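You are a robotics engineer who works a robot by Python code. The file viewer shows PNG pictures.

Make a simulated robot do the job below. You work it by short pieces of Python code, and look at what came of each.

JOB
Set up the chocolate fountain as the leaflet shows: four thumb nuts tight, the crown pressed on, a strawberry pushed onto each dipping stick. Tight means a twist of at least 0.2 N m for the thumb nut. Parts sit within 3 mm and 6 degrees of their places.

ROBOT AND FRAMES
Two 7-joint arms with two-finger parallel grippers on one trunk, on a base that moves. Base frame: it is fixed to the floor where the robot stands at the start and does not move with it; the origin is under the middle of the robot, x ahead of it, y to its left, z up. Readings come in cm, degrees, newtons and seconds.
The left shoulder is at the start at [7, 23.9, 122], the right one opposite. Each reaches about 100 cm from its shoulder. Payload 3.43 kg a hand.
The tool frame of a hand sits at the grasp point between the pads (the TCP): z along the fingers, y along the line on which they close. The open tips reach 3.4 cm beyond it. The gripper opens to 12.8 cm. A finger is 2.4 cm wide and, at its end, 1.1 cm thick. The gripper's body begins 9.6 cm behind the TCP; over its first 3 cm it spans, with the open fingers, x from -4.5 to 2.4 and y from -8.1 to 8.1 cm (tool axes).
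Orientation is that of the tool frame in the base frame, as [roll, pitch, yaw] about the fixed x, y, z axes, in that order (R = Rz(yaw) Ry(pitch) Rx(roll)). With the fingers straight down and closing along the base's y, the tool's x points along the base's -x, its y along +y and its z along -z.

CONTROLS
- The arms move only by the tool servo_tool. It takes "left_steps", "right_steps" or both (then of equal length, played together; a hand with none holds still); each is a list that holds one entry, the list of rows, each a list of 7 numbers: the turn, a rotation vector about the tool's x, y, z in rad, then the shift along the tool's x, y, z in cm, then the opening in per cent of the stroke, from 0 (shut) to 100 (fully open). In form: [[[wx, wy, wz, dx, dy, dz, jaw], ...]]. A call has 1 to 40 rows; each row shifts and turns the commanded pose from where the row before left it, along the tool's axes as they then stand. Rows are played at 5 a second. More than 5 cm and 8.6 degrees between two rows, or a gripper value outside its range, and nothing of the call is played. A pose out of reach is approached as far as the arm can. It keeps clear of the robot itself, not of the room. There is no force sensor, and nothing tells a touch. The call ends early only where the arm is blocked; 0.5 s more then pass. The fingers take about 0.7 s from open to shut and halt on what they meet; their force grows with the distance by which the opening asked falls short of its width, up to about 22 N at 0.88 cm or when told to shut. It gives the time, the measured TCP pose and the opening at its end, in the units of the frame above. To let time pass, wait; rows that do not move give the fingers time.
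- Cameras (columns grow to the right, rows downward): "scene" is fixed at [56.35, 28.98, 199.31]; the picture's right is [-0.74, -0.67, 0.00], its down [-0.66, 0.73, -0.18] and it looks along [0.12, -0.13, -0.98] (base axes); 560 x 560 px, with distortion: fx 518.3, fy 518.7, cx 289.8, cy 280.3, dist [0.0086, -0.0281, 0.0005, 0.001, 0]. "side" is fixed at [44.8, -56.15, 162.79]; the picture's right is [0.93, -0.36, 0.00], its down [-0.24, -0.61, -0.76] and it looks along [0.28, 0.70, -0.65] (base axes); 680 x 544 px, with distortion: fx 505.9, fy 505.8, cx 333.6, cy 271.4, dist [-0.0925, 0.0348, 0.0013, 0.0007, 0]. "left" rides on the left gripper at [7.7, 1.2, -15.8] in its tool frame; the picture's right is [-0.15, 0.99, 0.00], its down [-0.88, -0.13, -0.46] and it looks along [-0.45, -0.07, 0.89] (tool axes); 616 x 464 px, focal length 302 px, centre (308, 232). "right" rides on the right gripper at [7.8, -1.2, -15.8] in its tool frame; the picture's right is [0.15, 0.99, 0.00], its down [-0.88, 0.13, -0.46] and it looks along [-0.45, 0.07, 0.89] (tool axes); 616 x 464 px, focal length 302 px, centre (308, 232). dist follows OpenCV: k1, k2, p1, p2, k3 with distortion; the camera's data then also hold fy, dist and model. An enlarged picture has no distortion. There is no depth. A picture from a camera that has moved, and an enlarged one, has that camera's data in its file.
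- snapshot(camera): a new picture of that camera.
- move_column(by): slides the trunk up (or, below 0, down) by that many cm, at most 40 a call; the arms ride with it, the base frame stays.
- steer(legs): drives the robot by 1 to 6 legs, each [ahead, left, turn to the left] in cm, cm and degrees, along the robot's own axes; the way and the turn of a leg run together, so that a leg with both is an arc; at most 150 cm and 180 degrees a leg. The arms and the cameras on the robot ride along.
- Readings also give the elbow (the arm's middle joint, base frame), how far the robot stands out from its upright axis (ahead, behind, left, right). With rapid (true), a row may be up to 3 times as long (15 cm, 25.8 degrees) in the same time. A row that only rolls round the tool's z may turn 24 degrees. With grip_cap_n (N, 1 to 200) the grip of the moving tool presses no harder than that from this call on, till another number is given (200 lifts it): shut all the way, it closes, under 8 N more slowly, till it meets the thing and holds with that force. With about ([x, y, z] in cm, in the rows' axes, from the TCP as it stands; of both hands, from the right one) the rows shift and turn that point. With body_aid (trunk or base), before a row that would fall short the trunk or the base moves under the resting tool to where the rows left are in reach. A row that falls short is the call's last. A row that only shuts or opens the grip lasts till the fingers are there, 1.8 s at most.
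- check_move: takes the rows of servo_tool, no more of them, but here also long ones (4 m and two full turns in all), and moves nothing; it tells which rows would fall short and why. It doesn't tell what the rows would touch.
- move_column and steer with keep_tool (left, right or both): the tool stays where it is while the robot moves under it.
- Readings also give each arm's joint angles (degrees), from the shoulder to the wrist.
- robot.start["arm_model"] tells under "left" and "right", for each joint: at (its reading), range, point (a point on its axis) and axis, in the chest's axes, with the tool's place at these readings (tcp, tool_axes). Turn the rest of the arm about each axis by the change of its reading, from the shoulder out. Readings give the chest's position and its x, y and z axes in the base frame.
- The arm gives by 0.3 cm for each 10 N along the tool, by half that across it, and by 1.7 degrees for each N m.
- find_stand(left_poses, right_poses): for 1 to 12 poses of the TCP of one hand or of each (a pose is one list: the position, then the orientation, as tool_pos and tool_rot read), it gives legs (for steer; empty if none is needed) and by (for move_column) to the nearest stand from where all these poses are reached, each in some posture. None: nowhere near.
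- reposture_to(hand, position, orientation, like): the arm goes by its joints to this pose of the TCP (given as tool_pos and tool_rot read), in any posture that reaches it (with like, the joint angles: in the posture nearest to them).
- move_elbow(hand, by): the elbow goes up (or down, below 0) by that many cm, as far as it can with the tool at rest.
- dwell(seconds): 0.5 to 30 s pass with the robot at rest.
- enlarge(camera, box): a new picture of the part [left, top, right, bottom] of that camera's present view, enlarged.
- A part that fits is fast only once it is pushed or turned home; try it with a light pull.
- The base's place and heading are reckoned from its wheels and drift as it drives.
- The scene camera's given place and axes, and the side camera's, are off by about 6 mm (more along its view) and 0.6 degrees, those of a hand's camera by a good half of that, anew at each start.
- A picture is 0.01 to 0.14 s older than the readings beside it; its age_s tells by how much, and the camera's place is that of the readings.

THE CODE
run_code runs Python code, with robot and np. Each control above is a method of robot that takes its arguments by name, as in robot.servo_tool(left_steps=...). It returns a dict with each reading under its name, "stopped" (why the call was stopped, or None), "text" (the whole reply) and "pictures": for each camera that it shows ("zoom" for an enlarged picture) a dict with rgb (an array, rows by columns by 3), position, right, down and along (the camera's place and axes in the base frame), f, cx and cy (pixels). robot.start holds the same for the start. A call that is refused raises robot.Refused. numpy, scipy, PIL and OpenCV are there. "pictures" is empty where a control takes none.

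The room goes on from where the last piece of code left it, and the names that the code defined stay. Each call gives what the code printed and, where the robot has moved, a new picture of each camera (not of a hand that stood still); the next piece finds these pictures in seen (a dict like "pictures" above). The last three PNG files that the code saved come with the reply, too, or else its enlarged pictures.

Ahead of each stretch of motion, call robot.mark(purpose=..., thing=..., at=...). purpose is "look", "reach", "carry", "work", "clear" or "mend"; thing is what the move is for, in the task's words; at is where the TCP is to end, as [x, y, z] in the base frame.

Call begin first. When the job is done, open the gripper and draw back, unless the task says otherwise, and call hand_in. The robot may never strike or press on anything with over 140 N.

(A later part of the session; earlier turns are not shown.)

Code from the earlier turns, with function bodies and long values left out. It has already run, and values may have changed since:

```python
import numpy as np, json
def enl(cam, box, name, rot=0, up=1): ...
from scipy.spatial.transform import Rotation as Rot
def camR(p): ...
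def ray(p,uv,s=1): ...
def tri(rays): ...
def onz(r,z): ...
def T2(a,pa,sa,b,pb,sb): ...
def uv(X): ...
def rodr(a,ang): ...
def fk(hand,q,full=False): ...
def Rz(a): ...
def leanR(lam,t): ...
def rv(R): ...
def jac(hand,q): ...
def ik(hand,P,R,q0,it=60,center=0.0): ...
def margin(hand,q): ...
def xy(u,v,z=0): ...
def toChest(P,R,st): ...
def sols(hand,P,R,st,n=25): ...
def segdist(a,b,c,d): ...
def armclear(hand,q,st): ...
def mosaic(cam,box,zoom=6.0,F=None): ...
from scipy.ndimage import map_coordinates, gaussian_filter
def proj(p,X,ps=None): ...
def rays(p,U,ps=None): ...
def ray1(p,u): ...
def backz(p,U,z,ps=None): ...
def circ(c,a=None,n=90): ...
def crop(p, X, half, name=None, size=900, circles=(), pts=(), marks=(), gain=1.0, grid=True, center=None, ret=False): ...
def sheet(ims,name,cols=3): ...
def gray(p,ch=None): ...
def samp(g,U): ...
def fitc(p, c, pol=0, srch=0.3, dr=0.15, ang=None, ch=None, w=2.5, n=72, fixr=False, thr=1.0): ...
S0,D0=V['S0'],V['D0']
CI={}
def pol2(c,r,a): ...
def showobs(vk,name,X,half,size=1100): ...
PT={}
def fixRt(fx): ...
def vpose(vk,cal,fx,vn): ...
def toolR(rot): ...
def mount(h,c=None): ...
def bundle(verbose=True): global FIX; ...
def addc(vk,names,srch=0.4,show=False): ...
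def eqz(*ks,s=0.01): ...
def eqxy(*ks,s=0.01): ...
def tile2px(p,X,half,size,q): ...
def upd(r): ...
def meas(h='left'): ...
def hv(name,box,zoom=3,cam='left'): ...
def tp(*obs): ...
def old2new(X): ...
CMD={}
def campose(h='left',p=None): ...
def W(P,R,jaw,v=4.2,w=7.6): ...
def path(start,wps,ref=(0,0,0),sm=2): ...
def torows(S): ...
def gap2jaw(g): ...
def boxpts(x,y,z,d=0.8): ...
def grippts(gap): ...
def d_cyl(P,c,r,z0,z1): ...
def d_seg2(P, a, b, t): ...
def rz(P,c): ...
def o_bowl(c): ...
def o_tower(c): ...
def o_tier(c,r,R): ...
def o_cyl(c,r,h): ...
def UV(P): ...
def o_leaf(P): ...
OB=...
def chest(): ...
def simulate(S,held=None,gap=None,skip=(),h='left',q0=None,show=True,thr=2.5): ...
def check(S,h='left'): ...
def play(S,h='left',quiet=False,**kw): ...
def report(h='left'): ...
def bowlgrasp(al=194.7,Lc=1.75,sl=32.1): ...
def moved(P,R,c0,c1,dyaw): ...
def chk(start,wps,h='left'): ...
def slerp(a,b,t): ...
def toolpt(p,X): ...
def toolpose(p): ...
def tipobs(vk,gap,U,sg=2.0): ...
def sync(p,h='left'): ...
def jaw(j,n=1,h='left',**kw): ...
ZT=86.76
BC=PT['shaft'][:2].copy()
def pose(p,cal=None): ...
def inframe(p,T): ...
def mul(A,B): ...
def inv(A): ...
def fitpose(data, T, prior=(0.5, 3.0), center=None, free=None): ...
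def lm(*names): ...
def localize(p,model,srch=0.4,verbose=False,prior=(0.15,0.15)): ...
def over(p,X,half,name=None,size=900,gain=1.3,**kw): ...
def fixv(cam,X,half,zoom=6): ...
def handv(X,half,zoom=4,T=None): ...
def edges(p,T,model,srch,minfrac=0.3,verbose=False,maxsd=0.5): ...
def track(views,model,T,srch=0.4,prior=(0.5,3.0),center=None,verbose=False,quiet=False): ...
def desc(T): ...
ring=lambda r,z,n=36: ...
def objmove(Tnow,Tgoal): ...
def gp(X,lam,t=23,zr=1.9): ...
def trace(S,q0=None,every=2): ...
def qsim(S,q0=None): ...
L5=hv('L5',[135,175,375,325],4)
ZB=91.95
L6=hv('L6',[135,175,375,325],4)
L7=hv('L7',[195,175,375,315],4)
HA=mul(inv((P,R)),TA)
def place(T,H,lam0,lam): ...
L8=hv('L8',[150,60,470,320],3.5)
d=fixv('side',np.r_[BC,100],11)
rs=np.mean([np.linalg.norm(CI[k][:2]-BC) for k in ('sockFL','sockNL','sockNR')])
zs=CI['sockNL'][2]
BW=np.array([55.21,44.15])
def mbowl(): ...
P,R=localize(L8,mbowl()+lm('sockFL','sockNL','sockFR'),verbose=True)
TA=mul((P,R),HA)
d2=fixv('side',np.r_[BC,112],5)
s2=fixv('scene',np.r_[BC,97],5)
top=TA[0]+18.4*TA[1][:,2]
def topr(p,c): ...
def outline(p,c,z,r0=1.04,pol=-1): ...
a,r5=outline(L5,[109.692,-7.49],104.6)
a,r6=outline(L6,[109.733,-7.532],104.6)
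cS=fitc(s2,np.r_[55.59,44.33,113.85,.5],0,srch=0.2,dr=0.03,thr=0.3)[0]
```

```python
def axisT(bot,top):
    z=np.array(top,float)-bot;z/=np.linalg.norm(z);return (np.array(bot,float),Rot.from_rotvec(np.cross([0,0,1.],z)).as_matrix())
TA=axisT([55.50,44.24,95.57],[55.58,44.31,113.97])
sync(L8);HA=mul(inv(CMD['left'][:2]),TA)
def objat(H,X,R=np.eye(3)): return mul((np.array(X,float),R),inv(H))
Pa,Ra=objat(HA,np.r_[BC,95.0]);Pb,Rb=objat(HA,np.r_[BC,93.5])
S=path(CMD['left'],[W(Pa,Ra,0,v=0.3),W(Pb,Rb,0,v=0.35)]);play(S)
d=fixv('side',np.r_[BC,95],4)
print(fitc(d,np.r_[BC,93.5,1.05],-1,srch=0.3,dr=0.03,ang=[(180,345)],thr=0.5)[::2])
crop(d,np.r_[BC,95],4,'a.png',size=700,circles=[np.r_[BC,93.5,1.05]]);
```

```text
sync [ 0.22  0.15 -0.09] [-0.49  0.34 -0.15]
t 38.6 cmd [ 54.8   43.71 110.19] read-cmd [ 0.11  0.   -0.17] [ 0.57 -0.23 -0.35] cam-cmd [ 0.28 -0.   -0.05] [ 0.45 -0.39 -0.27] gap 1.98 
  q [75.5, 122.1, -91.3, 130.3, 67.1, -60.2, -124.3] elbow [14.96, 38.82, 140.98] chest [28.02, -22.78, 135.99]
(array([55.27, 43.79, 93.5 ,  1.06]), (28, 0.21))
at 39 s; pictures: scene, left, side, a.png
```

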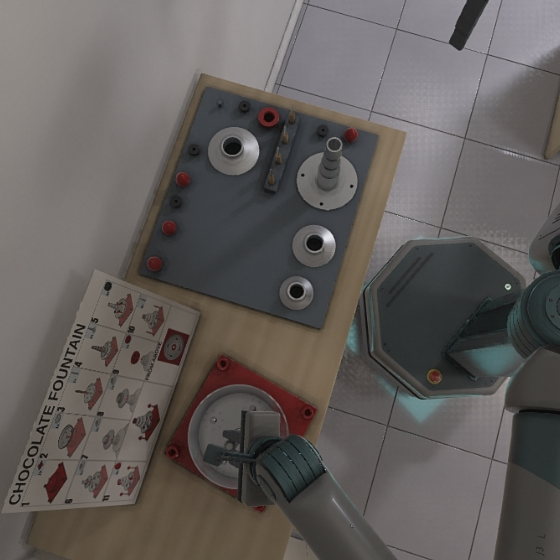

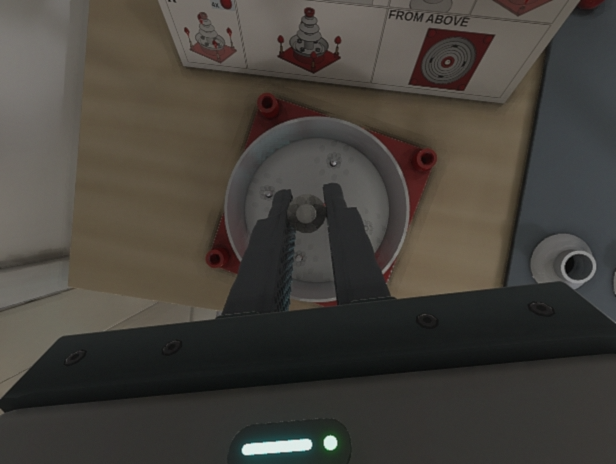

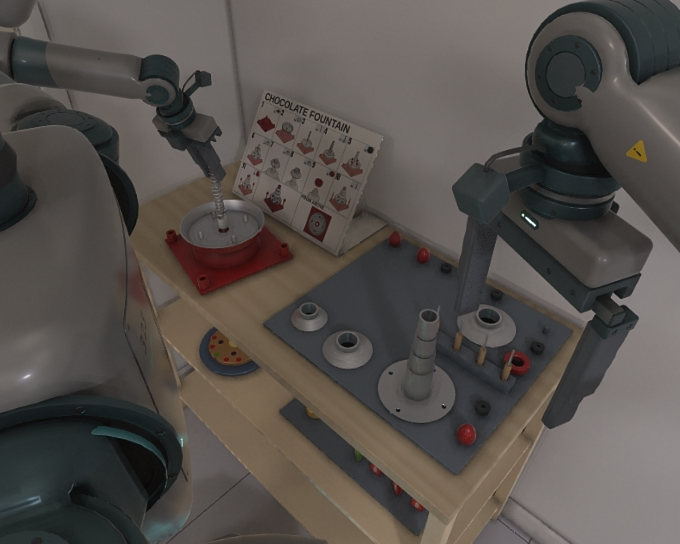

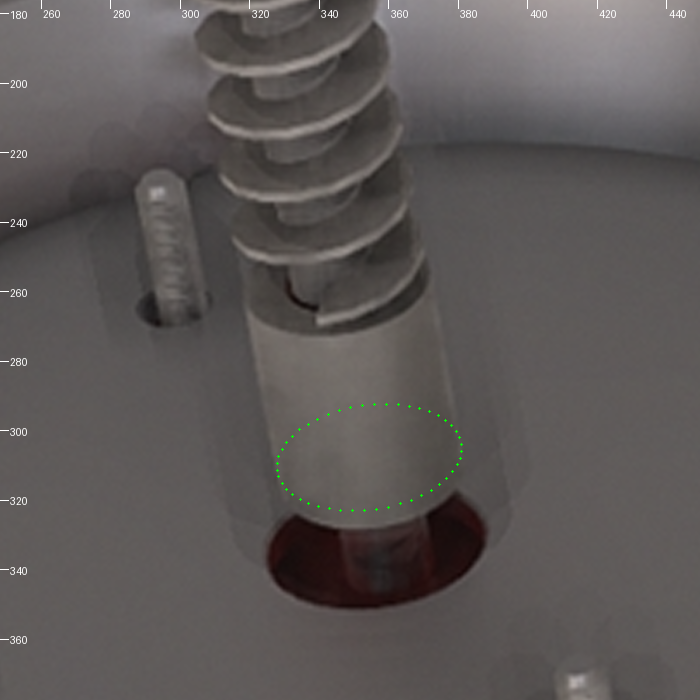

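```python
P,R,_=CMD['left']
S=path(CMD['left'],[W(P+[0,0,-1.5],R,0,v=0.4)]);play(S)
d=fixv('side',np.r_[BC,95],4)
L9=hv('L9',[190,80,450,310],3.5)
P,R=localize(L9,mbowl()+lm('sockFL','sockNL','sockFR'));print('tool',P-CMD['left'][0],np.degrees(rv(R@CMD['left'][1].T)))
TA=mul((P,R),HA);print(desc(TA))
print('top by hand cam',fitc(L9,np.r_[TA[0]+18.4*TA[1][:,2],0.5],-1,srch=0.2,dr=0.03,thr=0.5)[::2],TA[0]+18.4*TA[1][:,2])
crop(d,np.r_[BC,94],3,'a.png',size=700,circles=[np.r_[BC,ZB,1.05],np.r_[BC,ZB+2.6,1.05]]);
```

```text
t 40.0 cmd [ 54.8   43.71 108.69] read-cmd [ 0.1   0.01 -0.01] [ 0.37 -0.27 -0.23] cam-cmd [0.22 0.03 0.01] [ 0.33 -0.3  -0.22] gap 1.98 
  q [75.1, 121.4, -93.6, 129.6, 65.3, -58.2, -123.4] elbow [15.55, 39.3, 140.8] chest [28.0, -22.81, 136.0]
track d [0.26 0.14 0.1 ] [ 0.19 -0.19 -0.18] sd [0.03 0.03 0.01 0.09 0.08 0.03] [('rim', 0.005), ('rimI', 0.006), ('sockFL', 0.027), ('sockNL', 0.014), ('sockFR', 0.016)]
tool [-0.04 -0.11 -0.08] [ 0.14 -0.11 -0.04]
[55.31 44.08 91.92] tilt [-0.11 -0.14] yaw -0.04
top by hand cam (array([ 55.29,  44.05, 110.32,   0.51]), (72, 0.5)) [ 55.27  44.03 110.32]
at 40 s; pictures: scene, left, side, a.png
```

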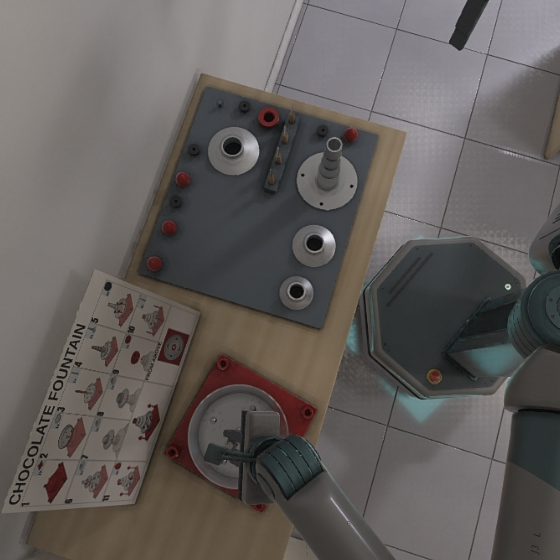

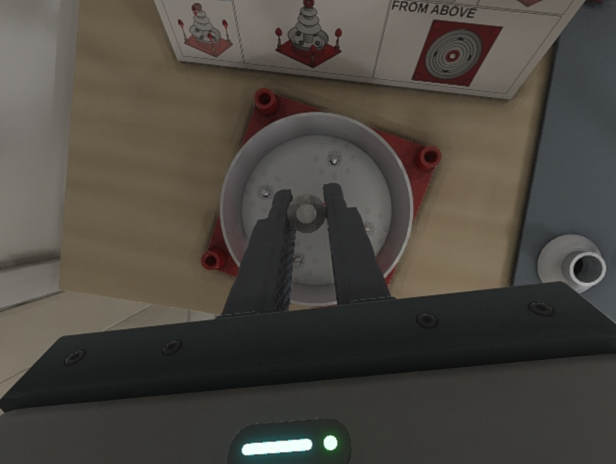

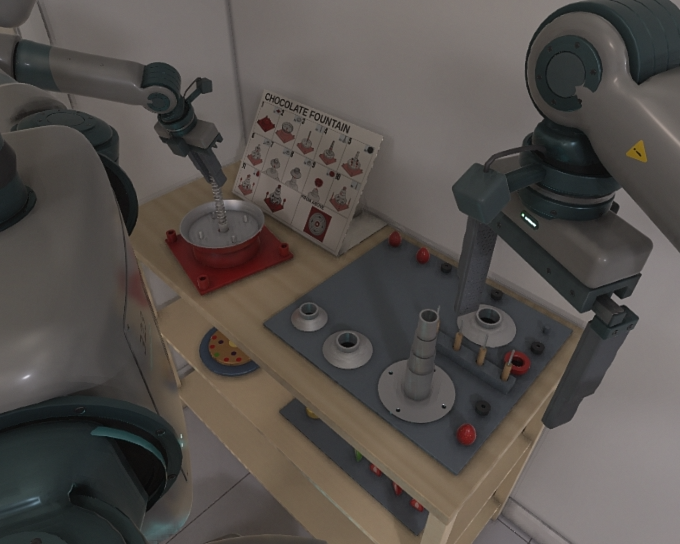

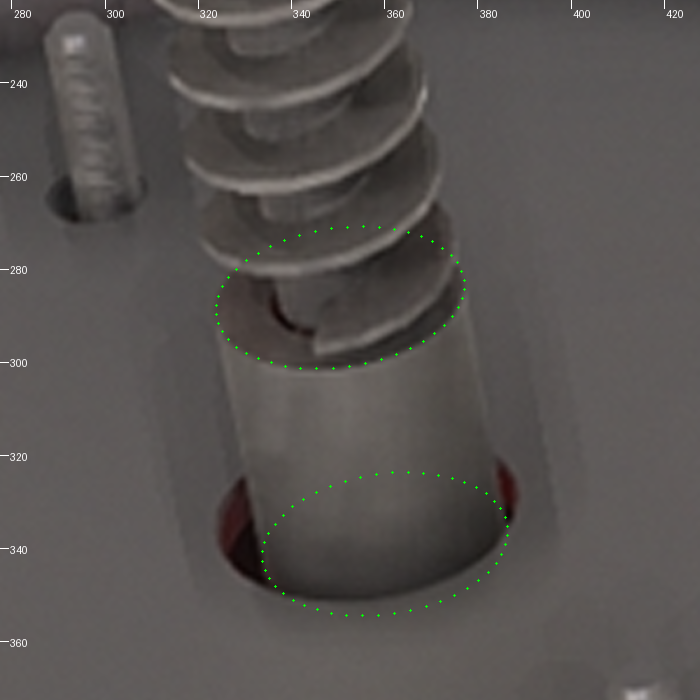

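```python
sync(L9);OB['aug']=o_cyl([*BC,ZB],1.06,18.4)
ct=CI['tow_fl'][:2];print(CI['tow_fl'],CI['tow_topO'],CI['tow_h1'],CI['tow_h2'])
ang1=np.degrees(np.arctan2(*(CI['tow_h1'][:2]-ct)[::-1]));ang2=np.degrees(np.arctan2(*(CI['tow_h2'][:2]-ct)[::-1]));print(ang1,ang2)
guess=[(102.2,1.55),(102.2,1.8),(98.7,1.8),(98.7,2.1),(95.0,2.1),(95.0,2.4),(87.1,2.4)]
sheet([crop(p,np.r_[ct,98],8,size=750,circles=[np.r_[ct,z,r] for z,r in guess[1::2]],gain=1.3) for p in (D0,S0)],'a.png')
```

```text
sync [-0.04 -0.11 -0.08] [ 0.14 -0.11 -0.04]
[ 78.48 -10.2   87.1    7.  ] [ 78.48 -10.2  106.21   1.55] [75.73 -5.11 87.1   0.4 ] [ 73.36 -12.95  87.1    0.4 ]
118.35196595041742 -151.76461570241017
at 40 s; pictures: a.png
```

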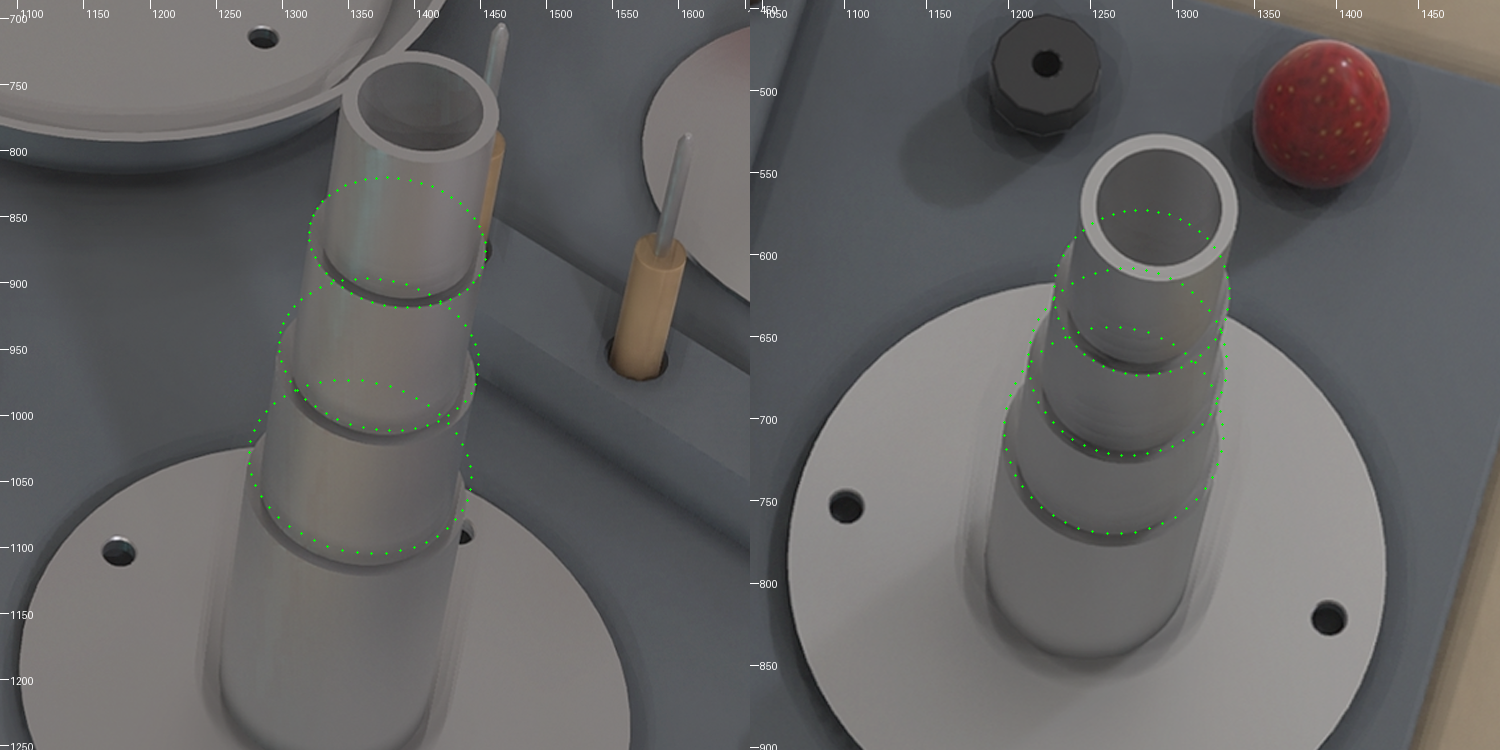

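```python
def fitz(views,cxy,z0,r0,pol,angs,dz=0.6,drr=0.15):
    best=(-1e9,)
    for z in np.arange(z0-dz,z0+dz,0.03):
        for r in np.arange(r0-drr,r0+drr+1e-6,0.02):
            sc=0
            for p,an in zip(views,angs):
                a=np.linspace(*an,40);g=gray(p)
                sc+=(pol*(samp(g,proj(p,circ([*cxy,z,r+.025],a)))-samp(g,proj(p,circ([*cxy,z,r-.025],a))))).mean()
            if sc>best[0]:best=(sc,z,r)
    return np.round(best,2)
for z,r in((102.1,1.8),(98.3,2.1),(94.3,2.4)): print('outer',fitz([D0,S0],ct,z,r,1,[(150,320),(40,200)]),'inner',fitz([D0,S0],ct,z,r-.27,-1,[(150,320),(40,200)]))
P,R,_=CMD['left']
XT=np.r_[ct,104.2];TT0=(np.r_[ct,ZT],Rz(28.3));TT1=(np.r_[BC,ZB+0.32],Rz(12.69+90))
for lam in (160,):
    Pg,Rg=gp(XT,lam)
    w=[W(P+[-0.7,-0.6,3],R,gap2jaw(3.4),v=2),W(P+[0,-1,7.2],R,gap2jaw(4),v=3),W([76,22,114],slerp(R,Rg,.5),35),W(Pg+[0,3,6],slerp(R,Rg,.95),gap2jaw(5)),W(Pg+[0,0,5],Rg,gap2jaw(5),v=2)]
    S=path((P,R,gap2jaw(3.2)),w);q=simulate(S);r=check(S)
    HT=mul(inv((Pg,Rg)),TT0);Pp,Rp=mul(TT1,inv(HT))
    heldT=np.vstack([ring(7,0),ring(4.5,0,20),ring(2,0,12)]+[ring(2.3,z,8) for z in (3,6,9)])@HT[1].T+HT[0]
    w2=[W(Pg,Rg,0),W(Pg+[0,0,5],Rg,0,v=2),W(Pg+[-1,12,15],slerp(Rg,Rp,.15),0),W(Pp+[12,-12,20],slerp(Rg,Rp,.75),0),W(Pp+[0,0,19.3],Rp,0),W(Pp,Rp,0)]
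    S2=path(S[-1],w2);simulate(S2,heldT,q0=q,skip=['tower','bowl']);trace(S2,q,3)
```

```text
outer [ 20.03 102.13   1.73] inner [ 16.16 102.16   1.52]
outer [12.73 98.09  2.01] inner [12.36 98.18  1.78]
outer [14.46 94.21  2.39] inner [11.52 94.18  2.08]
rows 21 ikerr 0.00 margins [94 24 53  5 90 23 46] qend [  75   41  -79  136   61  -92 -109] elbow [ 68.  27. 128.] 
  near: [('fing', 'aug', 0.39, 3), ('fing', 'tower', 1.52, 21)]
every row is in reach
rows 26 ikerr 0.02 margins [76 27 51  3 75  7 55] qend [  91  120  -96  132   65  -78 -111] elbow [ 16.  40. 135.] 
  near: [('fing', 'aug', -1.0, 26), ('held', 'base', 0.35, 26), ('held', 'aug', 0.54, 21), ('held', 'stud0', 0.93, 25), ('held', 'stud2', 0.94, 25), ('held', 'stud1', 0.94, 25), ('held', 'stud3', 1.01, 25), ('held', 'shaft', 1.47, 25), ('held', 'tray', 1.9, 3), ('held', 'stick1', 2.08, 7)]
0 [  75   41  -79  136   61  -92 -109] [ 68  27 128] 0.0
3 [  72   41  -81  135   56  -90 -109] [ 67  27 126] 0.0
6 [  78   46  -76  138   67  -93 -108] [ 66  30 130] 0.0
9 [  85   60  -69  140   79  -96 -108] [ 58  37 135] 0.0
12 [  89   75  -64  140   86 -100 -107] [ 48  42 137] 0.0
15 [  92   88  -61  134   89 -106 -109] [ 38  44 138] 0.0
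18 [  94  101  -60  129   88 -108 -113] [ 28  44 137] 0.0
21 [  94  115  -67  128   84 -102 -117] [ 19  41 136] 0.0
24 [  92  120  -88  132   70  -84 -113] [ 16  40 135] 0.0
at 40 s; pictures: scene, side
```

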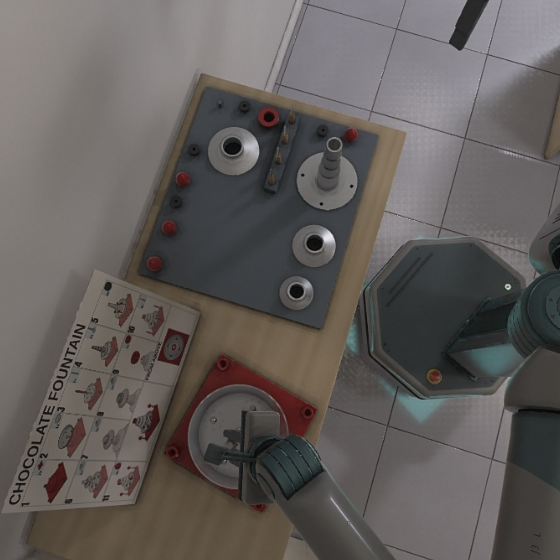

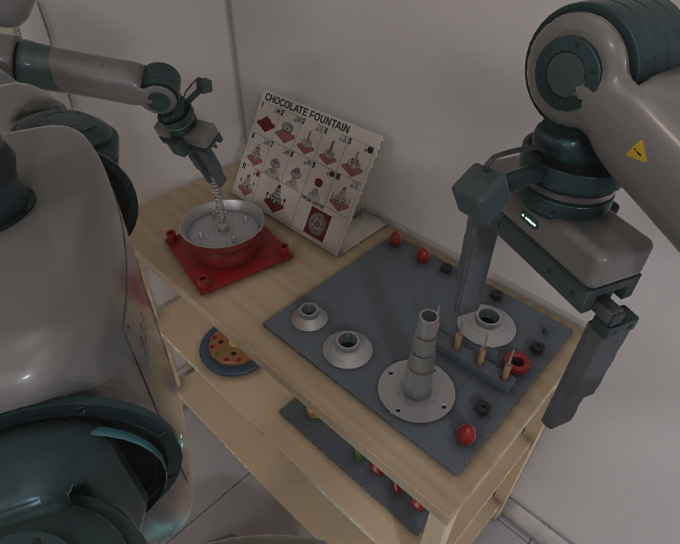

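```python
def o_tower(c): return lambda P:np.min([d_cyl(P,c,r,c[2],c[2]+h) for r,h in((7,.33),(2.4,7.45),(2.1,11.4),(1.8,15.4),(1.55,19.45))],0)
OB['tower']=o_tower([*ct,ZT]);LT=153
Pg,Rg=gp(XT,LT)
w=[W(P+[-0.3,-0.25,3],R,gap2jaw(3.6),v=2),W(P+[0,-1,7.2],R,gap2jaw(4),v=3),W([76,22,114],slerp(R,Rg,.5),35),W(Pg+[0,3,6],slerp(R,Rg,.95),gap2jaw(5)),W(Pg+[0,0,5],Rg,gap2jaw(5),v=2)]
S=path((P,R,gap2jaw(3.3)),w);q=simulate(S);r=check(S);assert 'every row' in r['text']
robot.mark(purpose='clear',thing='auger',at=(P+[0,-1,7.2]).round(1).tolist())
jaw(gap2jaw(3.3))
robot.mark(purpose='reach',thing='tower',at=Pg.round(1).tolist())
play(S)
L10=hv('L10',[170,100,440,315],3.5)
P,R=localize(L10,lm('tow_topO','tow_topI','tow_fl','tow_h1','nut4'),verbose=True);print('tool',P-CMD['left'][0],np.degrees(rv(R@CMD['left'][1].T)))
over(L10,np.r_[ct,90],14,'a.png')
```

```text
rows 21 ikerr 0.00 margins [94 24 53  5 89 27 46] qend [  75   42  -79  136   63  -88 -117] elbow [ 67.  28. 128.] 
  near: [('fing', 'aug', 0.45, 3), ('fing', 'tower', 1.45, 20)]
every row is in reach
gap 3.28 None
t 45.9 cmd [ 77.82  -9.86 110.95] read-cmd [ 0.12  0.24 -0.14] [ 0.46 -0.12 -0.01] cam-cmd [ 0.16  0.13 -0.  ] [ 0.31 -0.04  0.13] gap 4.93 
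  q [75.9, 42.6, -79.3, 136.5, 62.6, -88.7, -116.2] elbow [67.02, 27.68, 128.18] chest [28.16, -22.95, 135.86]
    tow_topO [ 0.   -0.    0.   -0.01] (26, 0.3) True
    tow_topI [ 0. -0.  0.  0.] (48, 0.11) True
    tow_fl [-0.    0.    0.    0.01] (97, 0.28) True
    tow_h1 [ 0.   -0.01  0.   -0.01] (48, 0.24) True
    nut4 [ 0. -0.  0.  0.] (48, 0.25) True
track d [0.1  0.09 0.16] [-0.17  0.05  0.06] sd [0.01 0.01 0.03 0.03 0.02 0.05] [('tow_topO', 0.008), ('tow_topI', 0.003), ('tow_fl', 0.012), ('tow_h1', 0.012), ('nut4', 0.01)]
tool [ 0.06  0.04 -0.16] [ 0.47 -0.09  0.07]
at 46 s; pictures: scene, left, side, a.png
```

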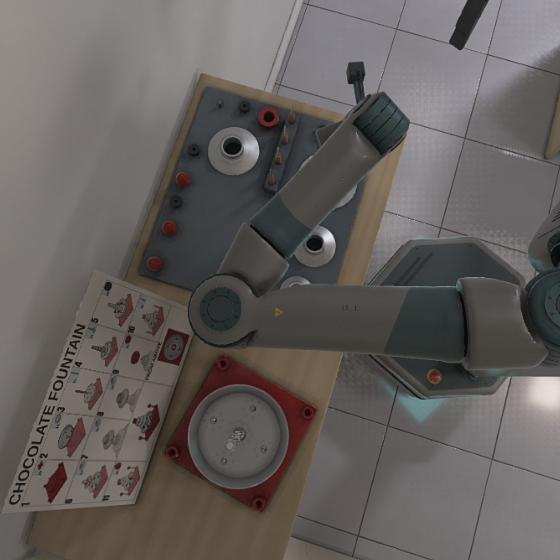

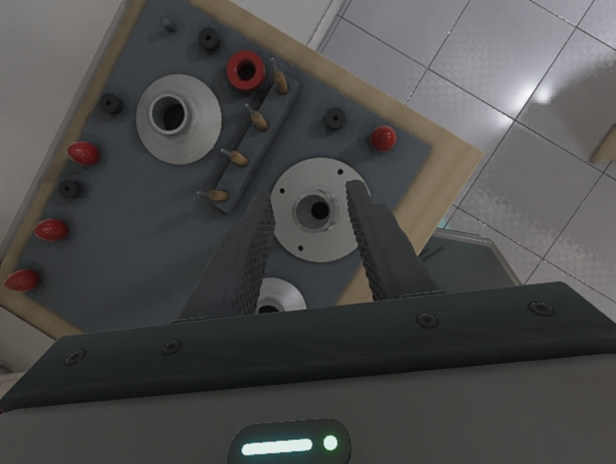

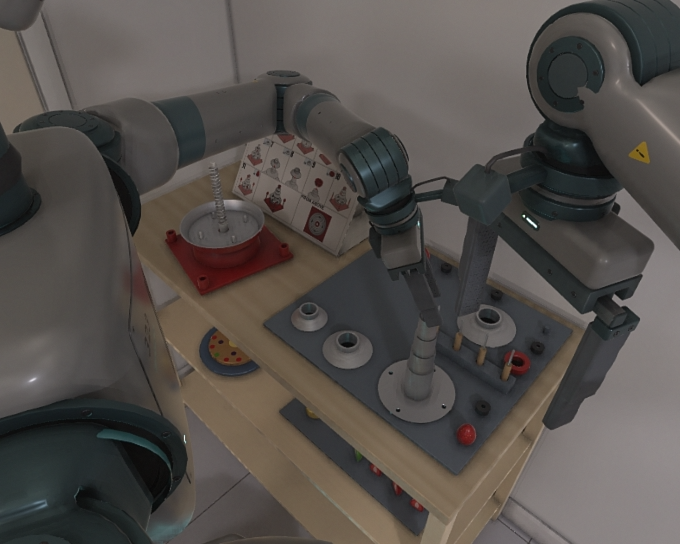

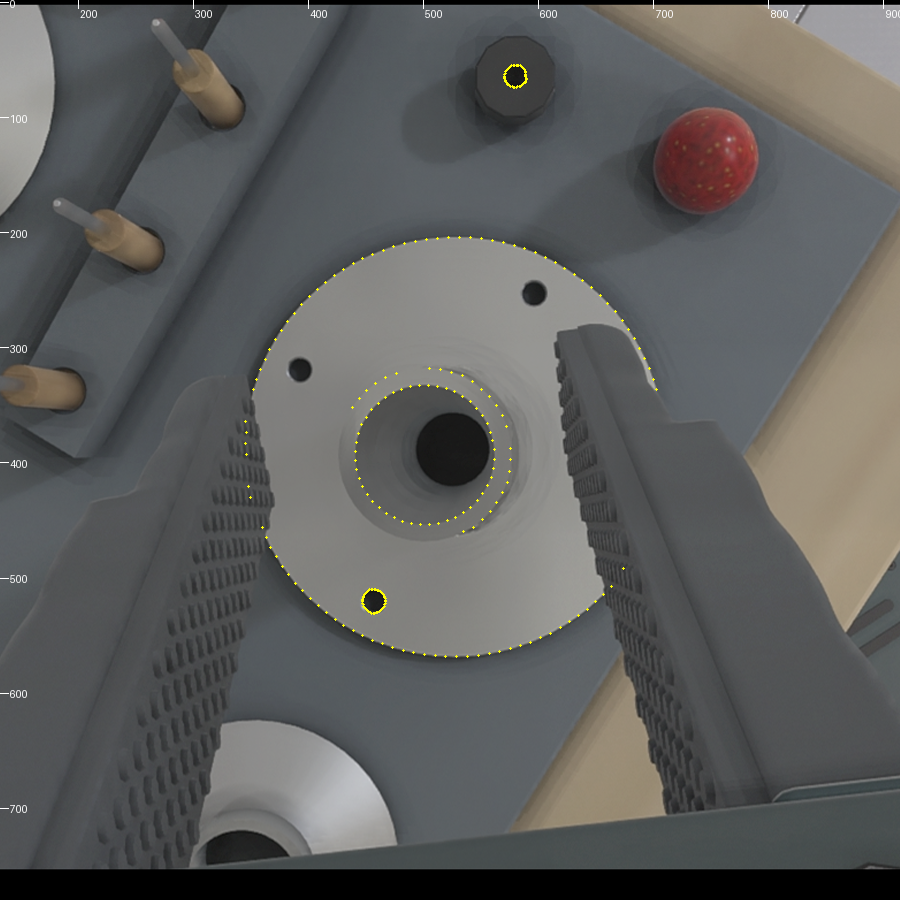

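```python
L10w=hv('L10w',[0,10,300,300],4);L10w['_ps']=L10['_ps']
for z in (86.76,90,94): print(z,fitc(L10,np.r_[ct,z,1.24*(129.5-z)/(129.5-91)],1,srch=0.3,dr=0.25)[::2])
s=fixv('scene',np.r_[BC,110],3);d=fixv('side',np.r_[BC,110],3)
TAt=track([s,d],[dict(n='t',c=np.array([0,0,0,.5]),pol=0,thr=0.3)],(np.r_[BC,ZB+18.4],np.eye(3)),srch=0.3,prior=(.5,.01));print(desc(TAt))
sheet([over(s,TAt[0],2,size=500),over(d,TAt[0],2,size=500)],'a.png')
```

```text
86.76 (array([ 78.48, -10.2 ,  86.76,   1.24]), (72, 0.1))
90 (array([ 78.45, -10.28,  90.  ,   1.14]), (72, 0.1))
94 (array([ 78.41, -10.38,  94.  ,   1.02]), (72, 0.1))
track d [-0.02 -0.11  0.09] [0. 0. 0.] sd [0.01 0.01 0.01 0.01 0.01 0.01] [('t', 0.015), ('t', 0.031)]
[ 55.3   44.03 110.44] tilt [ 0. -0.] yaw 0.00
at 46 s; pictures: a.png
```

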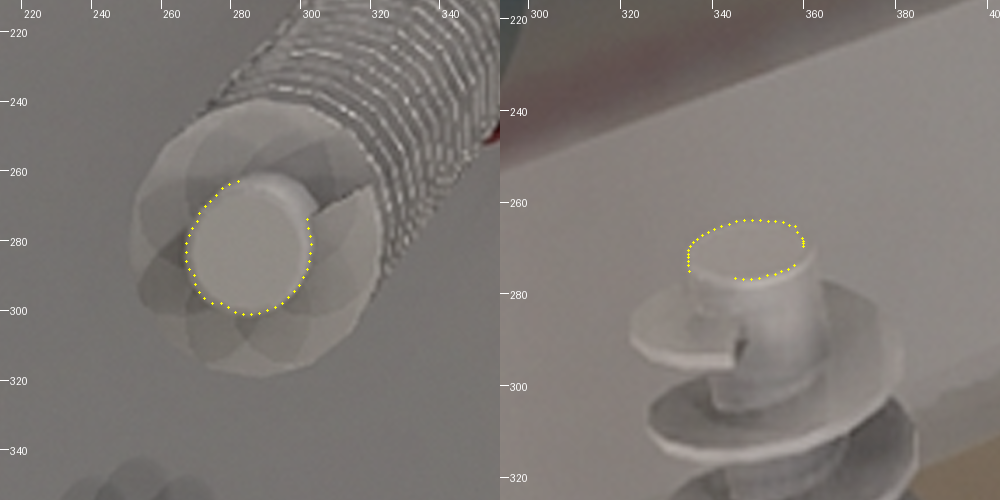

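```python
sync(L10)
MT=[dict(n='topI',c=np.array([0,0,19.45,1.24]),pol=1),dict(n='fl',c=np.array([0,0,.34,7.0]),pol=-1)]+[dict(n='h%d'%i,c=np.r_[pol2([0,0],5.8,90*i),.34,.4],pol=1) for i in range(4)]
Pg,Rg=gp(XT,LT)
S=path(CMD['left'],[W(Pg+[0,0,2.5],Rg,gap2jaw(4.2),v=1.4),W(Pg,Rg,gap2jaw(3.8),v=1.4)]);simulate(S);play(S)
jaw(0,2)
L11=hv('L11',[170,100,440,315],3.5)
P,R=localize(L11,lm('nut4','cr_O','tL_I','tL_B'));print('tool',P-CMD['left'][0],np.degrees(rv(R@CMD['left'][1].T)))
TT=track([L11],MT,TT0,srch=0.3,verbose=True);print(desc(TT))
over(L11,np.r_[ct,90],14,'a.png')
```

```text
sync [ 0.06  0.04 -0.16] [ 0.47 -0.09  0.07]
rows 6 ikerr 0.01 margins [ 94  65  65   8 101  27  55] qend [  71   43  -82  135   55  -85 -117] elbow [ 66.  28. 125.] 
  near: [('fing', 'tower', 0.25, 6)]
t 47.8 cmd [ 77.82  -9.86 105.95] read-cmd [ 0.13 -0.05 -0.21] [-0.2   0.21 -0.02] cam-cmd [ 0.37 -0.13 -0.09] [-0.34  0.27  0.04] gap 3.89 
  q [70.6, 43.0, -82.4, 134.8, 55.4, -85.0, -117.2] elbow [66.15, 27.89, 125.12] chest [28.16, -22.95, 135.86]
gap 3.06 None
track d [ 0.04 -0.01  0.01] [-0.   -0.01  0.  ] sd [0.06 0.06 0.14 0.14 0.14 0.15] [('nut4', 0.011)]
tool [ 0.03 -0.04  0.07] [-0.17 -0.14  0.04]
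    topI [0. 0. 0. 0.] (45, 0.11) True
    fl [0.01 0.01 0.   0.  ] (88, 0.19) True
    h0 [-0.01  0.01  0.   -0.01] (29, 0.21) True
    h1 [-0.   -0.01  0.   -0.01] (48, 0.17) True
    h2 None None False
    h3 [-0.    0.    0.    0.01] (48, 0.24) True
track d [-0.1  -0.02  0.11] [-0.09  0.1  -0.45] sd [0.01 0.01 0.03 0.02 0.02 0.07] [('topI', 0.005), ('fl', 0.011), ('h0', 0.017), ('h1', 0.013), ('h3', 0.013)]
[ 78.38 -10.22  86.87] tilt [0.1  0.09] yaw 27.85
at 49 s; pictures: scene, left, side, a.png
```

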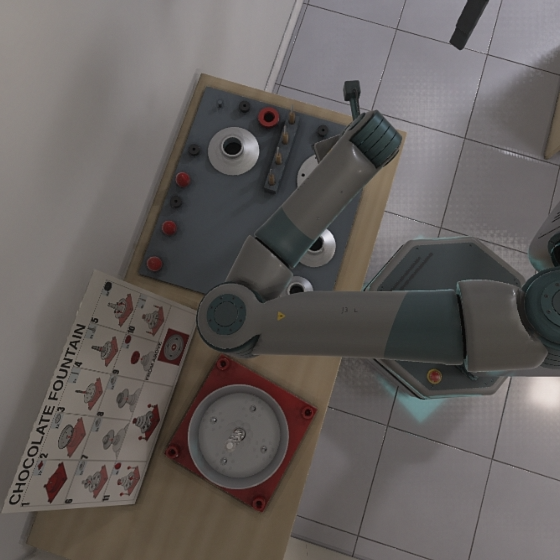

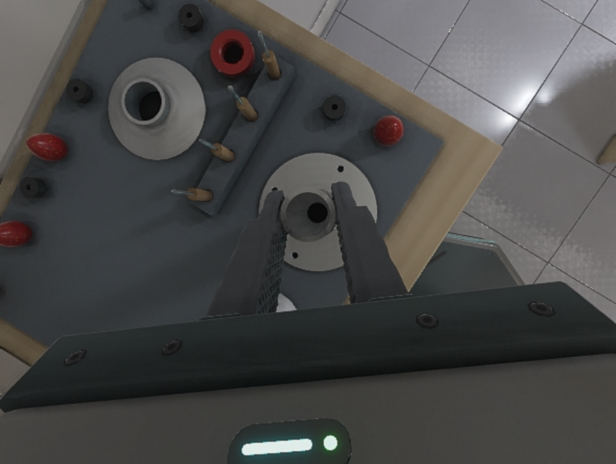

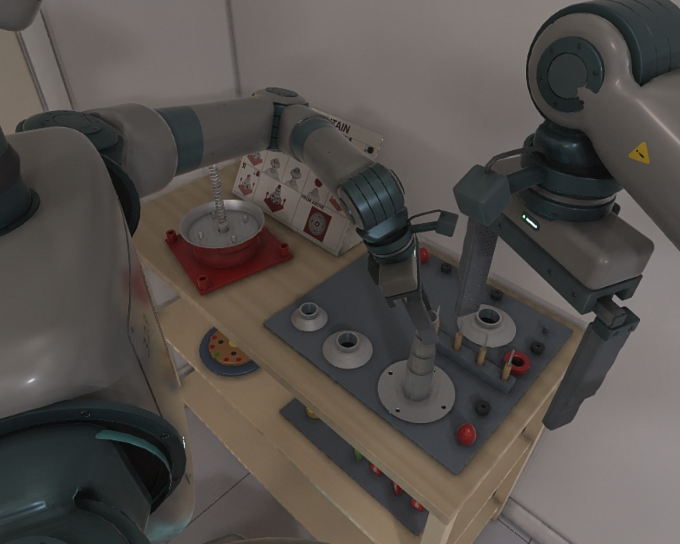

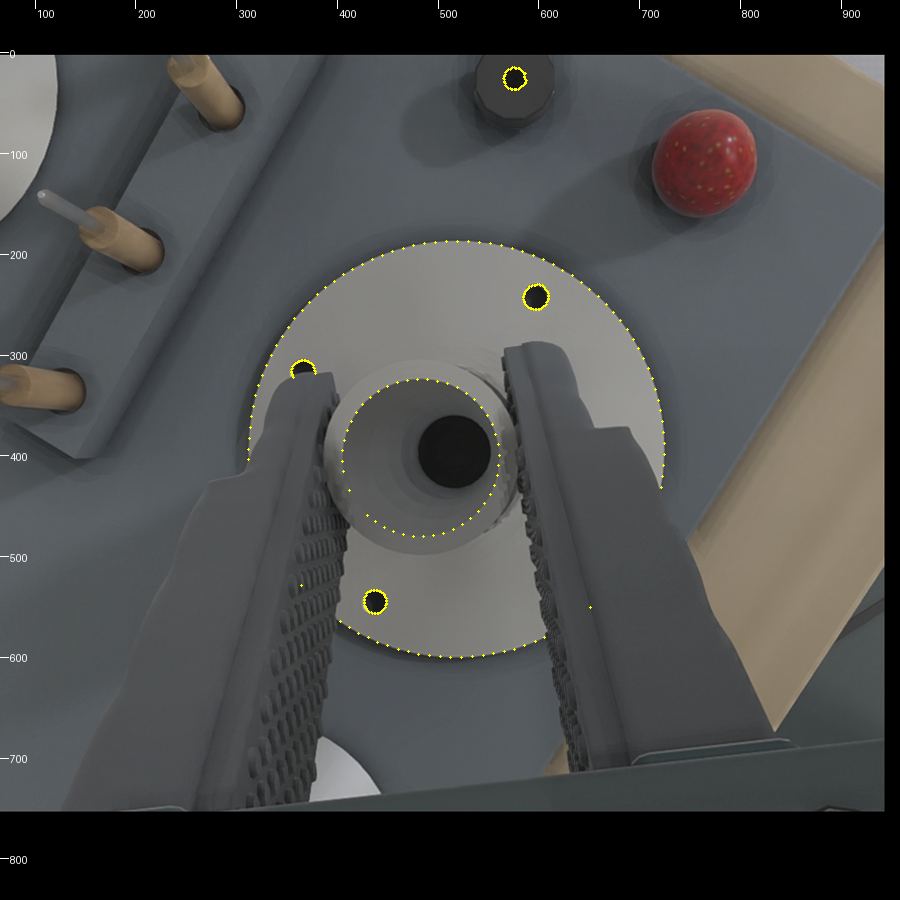

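```python
HT=mul(inv(toolpose(L11)),TT);P,R,_=CMD['left']
heldT=np.vstack([ring(7,0),ring(4.5,0,20),ring(2,0,12)]+[ring(2.3,z,8) for z in (3,6,9)])@HT[1].T+HT[0]
Pp,Rp=mul(TT1,inv(HT))
w2=[W(P+[0,0,2],R,0,v=1.5),W(P+[0.5,1,10],R,0,v=3.5),W(P+[1,14,17],slerp(R,Rp,.15),0),W(Pp+[14,-11,22],slerp(R,Rp,.75),0),W(Pp+[0,0,21.5],Rp,0,v=3),W(Pp+[0,0,19.1],Rp,0,v=1.0)]
S=path(CMD['left'],w2,sm=3);simulate(S,heldT,skip=['tower','bowl']);r=check(S);assert 'every row' in r['text']
robot.mark(purpose='carry',thing='tower',at=Pp.round(1).tolist())
play(S)
L12=hv('L12',[200,100,430,315],4)
d=fixv('side',np.r_[BC,112],9)
TT=mul(CMD['left'][:2],HT);print(desc(TT))
sheet([over(L12,np.r_[BC,111.5],10,size=750),over(d,np.r_[BC,112],9,size=750)],'a.png')
```

```text
rows 27 ikerr 0.02 margins [72 33 65  8 74  5 47] qend [  98  114  -64  125   86 -107 -125] elbow [ 20.  41. 135.] 
  near: [('held', 'tray', 0.01, 0), ('held', 'aug', 1.39, 27), ('held', 'stick1', 2.49, 6)]
every row is in reach
t 55.1 cmd [ 54.9   43.68 130.52] read-cmd [-0.    0.23 -0.15] [-0.39 -0.07 -0.5 ] cam-cmd [-0.02  0.26 -0.12] [-0.36 -0.17 -0.28] gap 3.06 
  q [81.9, 118.4, -56.1, 125.1, 89.8, -95.9, -125.8] elbow [16.91, 39.85, 140.3] chest [27.89, -22.77, 135.66]
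[ 55.32  44.14 111.37] tilt [-0. -0.] yaw 102.69
at 55 s; pictures: scene, left, side, a.png
```

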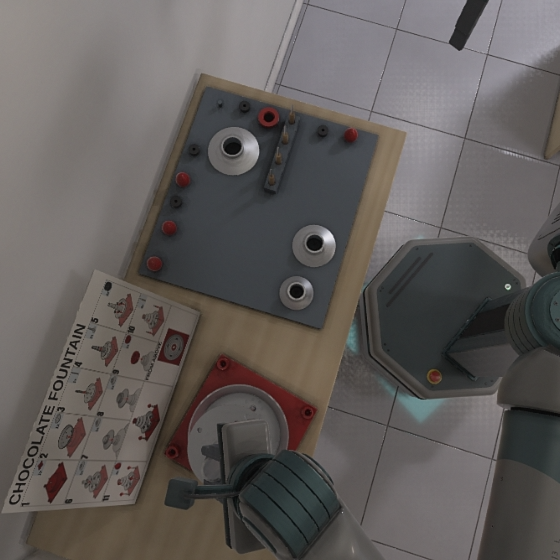

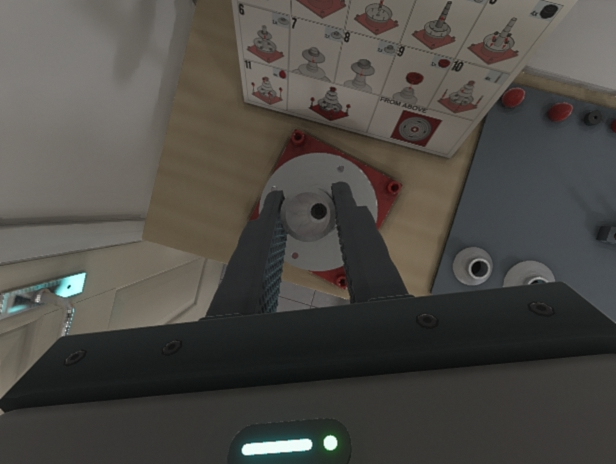

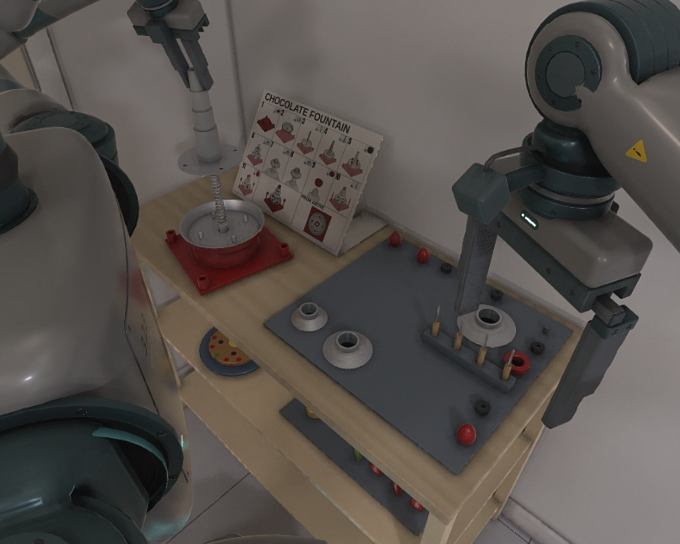

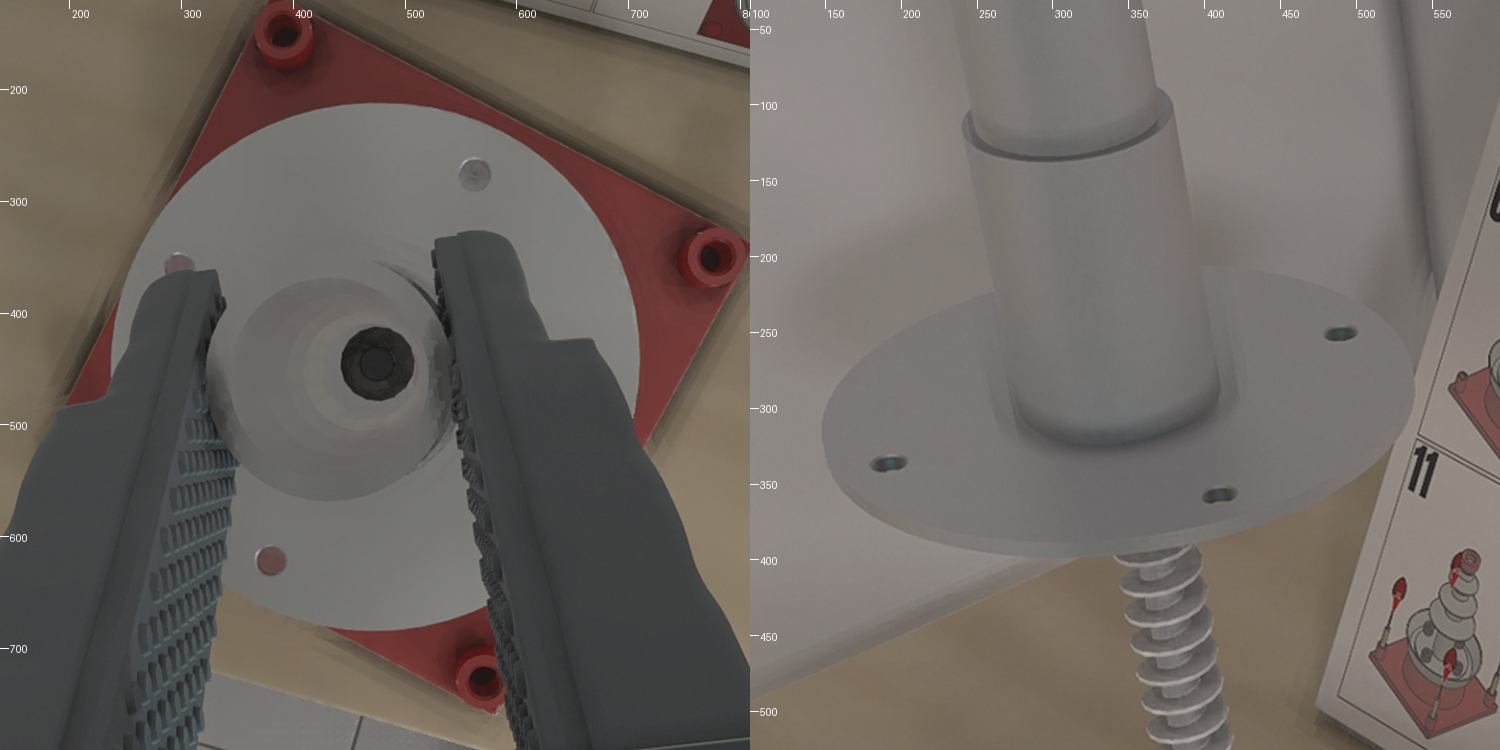

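```python
L12w=hv('L12w',[440,70,616,300],3)
P,R=localize(L12,lm('sockFL','sockNR','sockFR')+[dict(n='aug',c=np.r_[55.30,44.06,110.0,1.04],pol=1,thr=1,dr=.03)],verbose=True);print('tool',P-CMD['left'][0],np.degrees(rv(R@CMD['left'][1].T)))
TT=track([L12],[m if m['n'][0]!='h' else dict(m,pol=0) for m in MT],mul((P,R),HT),srch=0.25,verbose=True);print(desc(TT))
TTs=track([d],[m if m['n'][0]!='h' else dict(m,pol=0) for m in MT[2:]],TT,srch=0.25,prior=([.3,.3,.01],[.01,.01,1]));print(desc(TTs))
print('in-hand change',mul(inv(HT),mul(inv((P,R)),TT))[0],np.degrees(rv(mul(inv(HT),mul(inv((P,R)),TT))[1])))
over(L12,TT[0],2.5,'a.png',size=800,gain=1.8,circles=[np.r_[TT[0],1.24]]);
```

```text
sockFL [ 0.01 -0.06  0.   -0.  ] (44, 0.38) True
    sockNR [ 0.03  0.08  0.   -0.01] (27, 0.6) False
    sockFR [ 0.12  0.12  0.   -0.  ] (40, 0.4) True
    aug [ 0.   -0.01  0.   -0.03] (48, 0.26) True
track d [0.22 0.23 0.03] [ 0.03 -0.13 -0.11] sd [0.02 0.02 0.06 0.04 0.05 0.05] [('sockFL', 0.022), ('sockFR', 0.023), ('aug', 0.021)]
tool [-0.24  0.03 -0.15] [-0.39 -0.04 -0.17]
    topI [-0.01  0.    0.    0.01] (18, 0.15) True
    fl [-0.02 -0.04  0.    0.03] (71, 0.66) False
    h0 [-0.01  0.01  0.    0.01] (28, 0.42) True
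    h1 [-0.   -0.01  0.    0.  ] (48, 0.24) True
    h2 None None False
    h3 [-0.01  0.02  0.    0.02] (48, 0.31) True
track d [-0.01 -0.01 -0.07] [-0.08  0.05  0.03] sd [0.01 0.01 0.04 0.02 0.03 0.06] [('topI', 0.006), ('h0', 0.018), ('h1', 0.01), ('h3', 0.023)]
[ 55.08  44.03 111.15] tilt [0.01 0.47] yaw 102.56
track d [0.02 0.01 0.  ] [ 0.   -0.   -0.23] sd [0.02 0.01 0.01 0.01 0.01 0.08] [('h1', 0.028), ('h2', 0.033), ('h3', 0.023)]
[ 55.1   44.04 111.15] tilt [0.01 0.46] yaw 102.33
in-hand change [-0.01  0.02 -0.07] [0.06 0.07 0.03]
at 55 s; pictures: a.png
```

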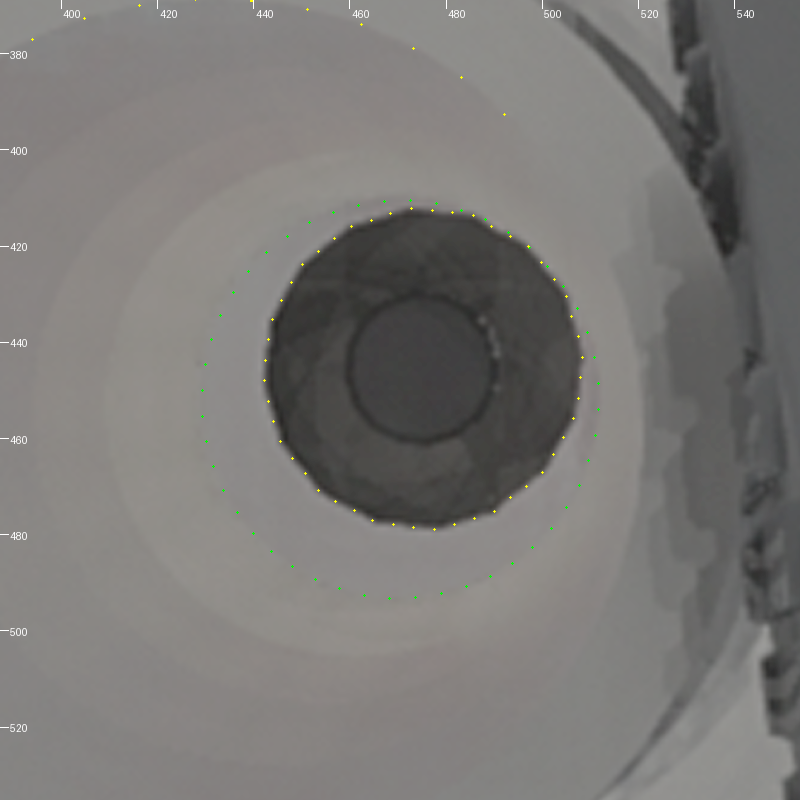

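```python
sync(L12);HT=mul(inv(toolpose(L12)),TT)
Rk=slerp(TT[1],TT1[1],0.5)
Pa,Ra=objat(HT,[55.30,44.06,110.75],Rk);Pb,Rb=objat(HT,[55.30,44.06,109.0],Rk)
S=path(CMD['left'],[W(Pa,Ra,0,v=0.22),W(Pb,Rb,0,v=0.4)]);play(S)
def looktower(name,extra=()):
    global TT
    L=hv(name,[190,100,440,315],4)
    P,R=localize(L,lm('sockFL','sockNR','sockFR')+list(extra));print('tool',P-CMD['left'][0],np.degrees(rv(R@CMD['left'][1].T)))
    TT=track([L],[m if m['n'][0]!='h' else dict(m,pol=0) for m in MT],mul((P,R),HT),srch=0.25);print(desc(TT))
    dH=mul(inv(HT),mul(inv((P,R)),TT));print('in-hand change',dH[0],np.degrees(rv(dH[1])))
    return L
L13=looktower('L13')
d=fixv('side',TT[0],9)
TTs=track([d],[m if m['n'][0]!='h' else dict(m,pol=0) for m in MT[2:]],TT,srch=0.25,prior=([.3,.3,.01],[.01,.01,1]));print(desc(TTs))
print(fitc(L13,np.r_[55.30,44.06,110.0,1.02],1,srch=0.3,dr=0.05)[::2])
over(L13,TT[0],2.5,'a.png',size=600,gain=1.8,circles=[np.r_[TT[0],1.24]]);
```

```text
sync [-0.24  0.03 -0.15] [-0.39 -0.04 -0.17]
t 57.2 cmd [ 54.88  43.66 128.22] read-cmd [ 0.31  0.23 -0.12] [-0.24 -0.02 -0.4 ] cam-cmd [0.26 0.41 0.  ] [-0.24 -0.03 -0.24] gap 3.06 
  q [81.8, 119.3, -60.1, 126.5, 87.9, -92.3, -125.0] elbow [16.42, 39.54, 140.21] chest [27.89, -22.77, 135.66]
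track d [0.29 1.99 0.69] [-2.2   0.25 -0.63] sd [0.14 0.21 0.05 0.3  0.2  0.04] [('sockFL', 0.046), ('sockNR', 0.096), ('sockFR', 0.067)]
tool [-0.   -1.56 -0.76] [ 1.96 -0.27  0.38]
track d [-0.08 -0.14  1.25] [ -3.24 -14.36  -1.49] sd [0.01 0.01 0.08 0.53 0.43 0.09] [('fl', 0.053), ('h0', 0.012), ('h1', 0.033), ('h3', 0.034)]
[ 55.3   43.03 109.51] tilt [-14.47   1.67] yaw 101.18
in-hand change [-0.08  0.1   1.25] [-13.3    6.4   -1.04]
track d [0.93 0.07 0.24] [ 0.04 -0.   -0.14] sd [0.1  0.01 0.01 0.01 0.01 0.96] [('h3', 0.716)]
[ 56.23  43.09 109.75] tilt [-14.47   1.67] yaw 101.04
(array([ 55.39,  43.88, 110.  ,   1.01]), (10, 0.75))
at 57 s; pictures: scene, left, side, a.png
```

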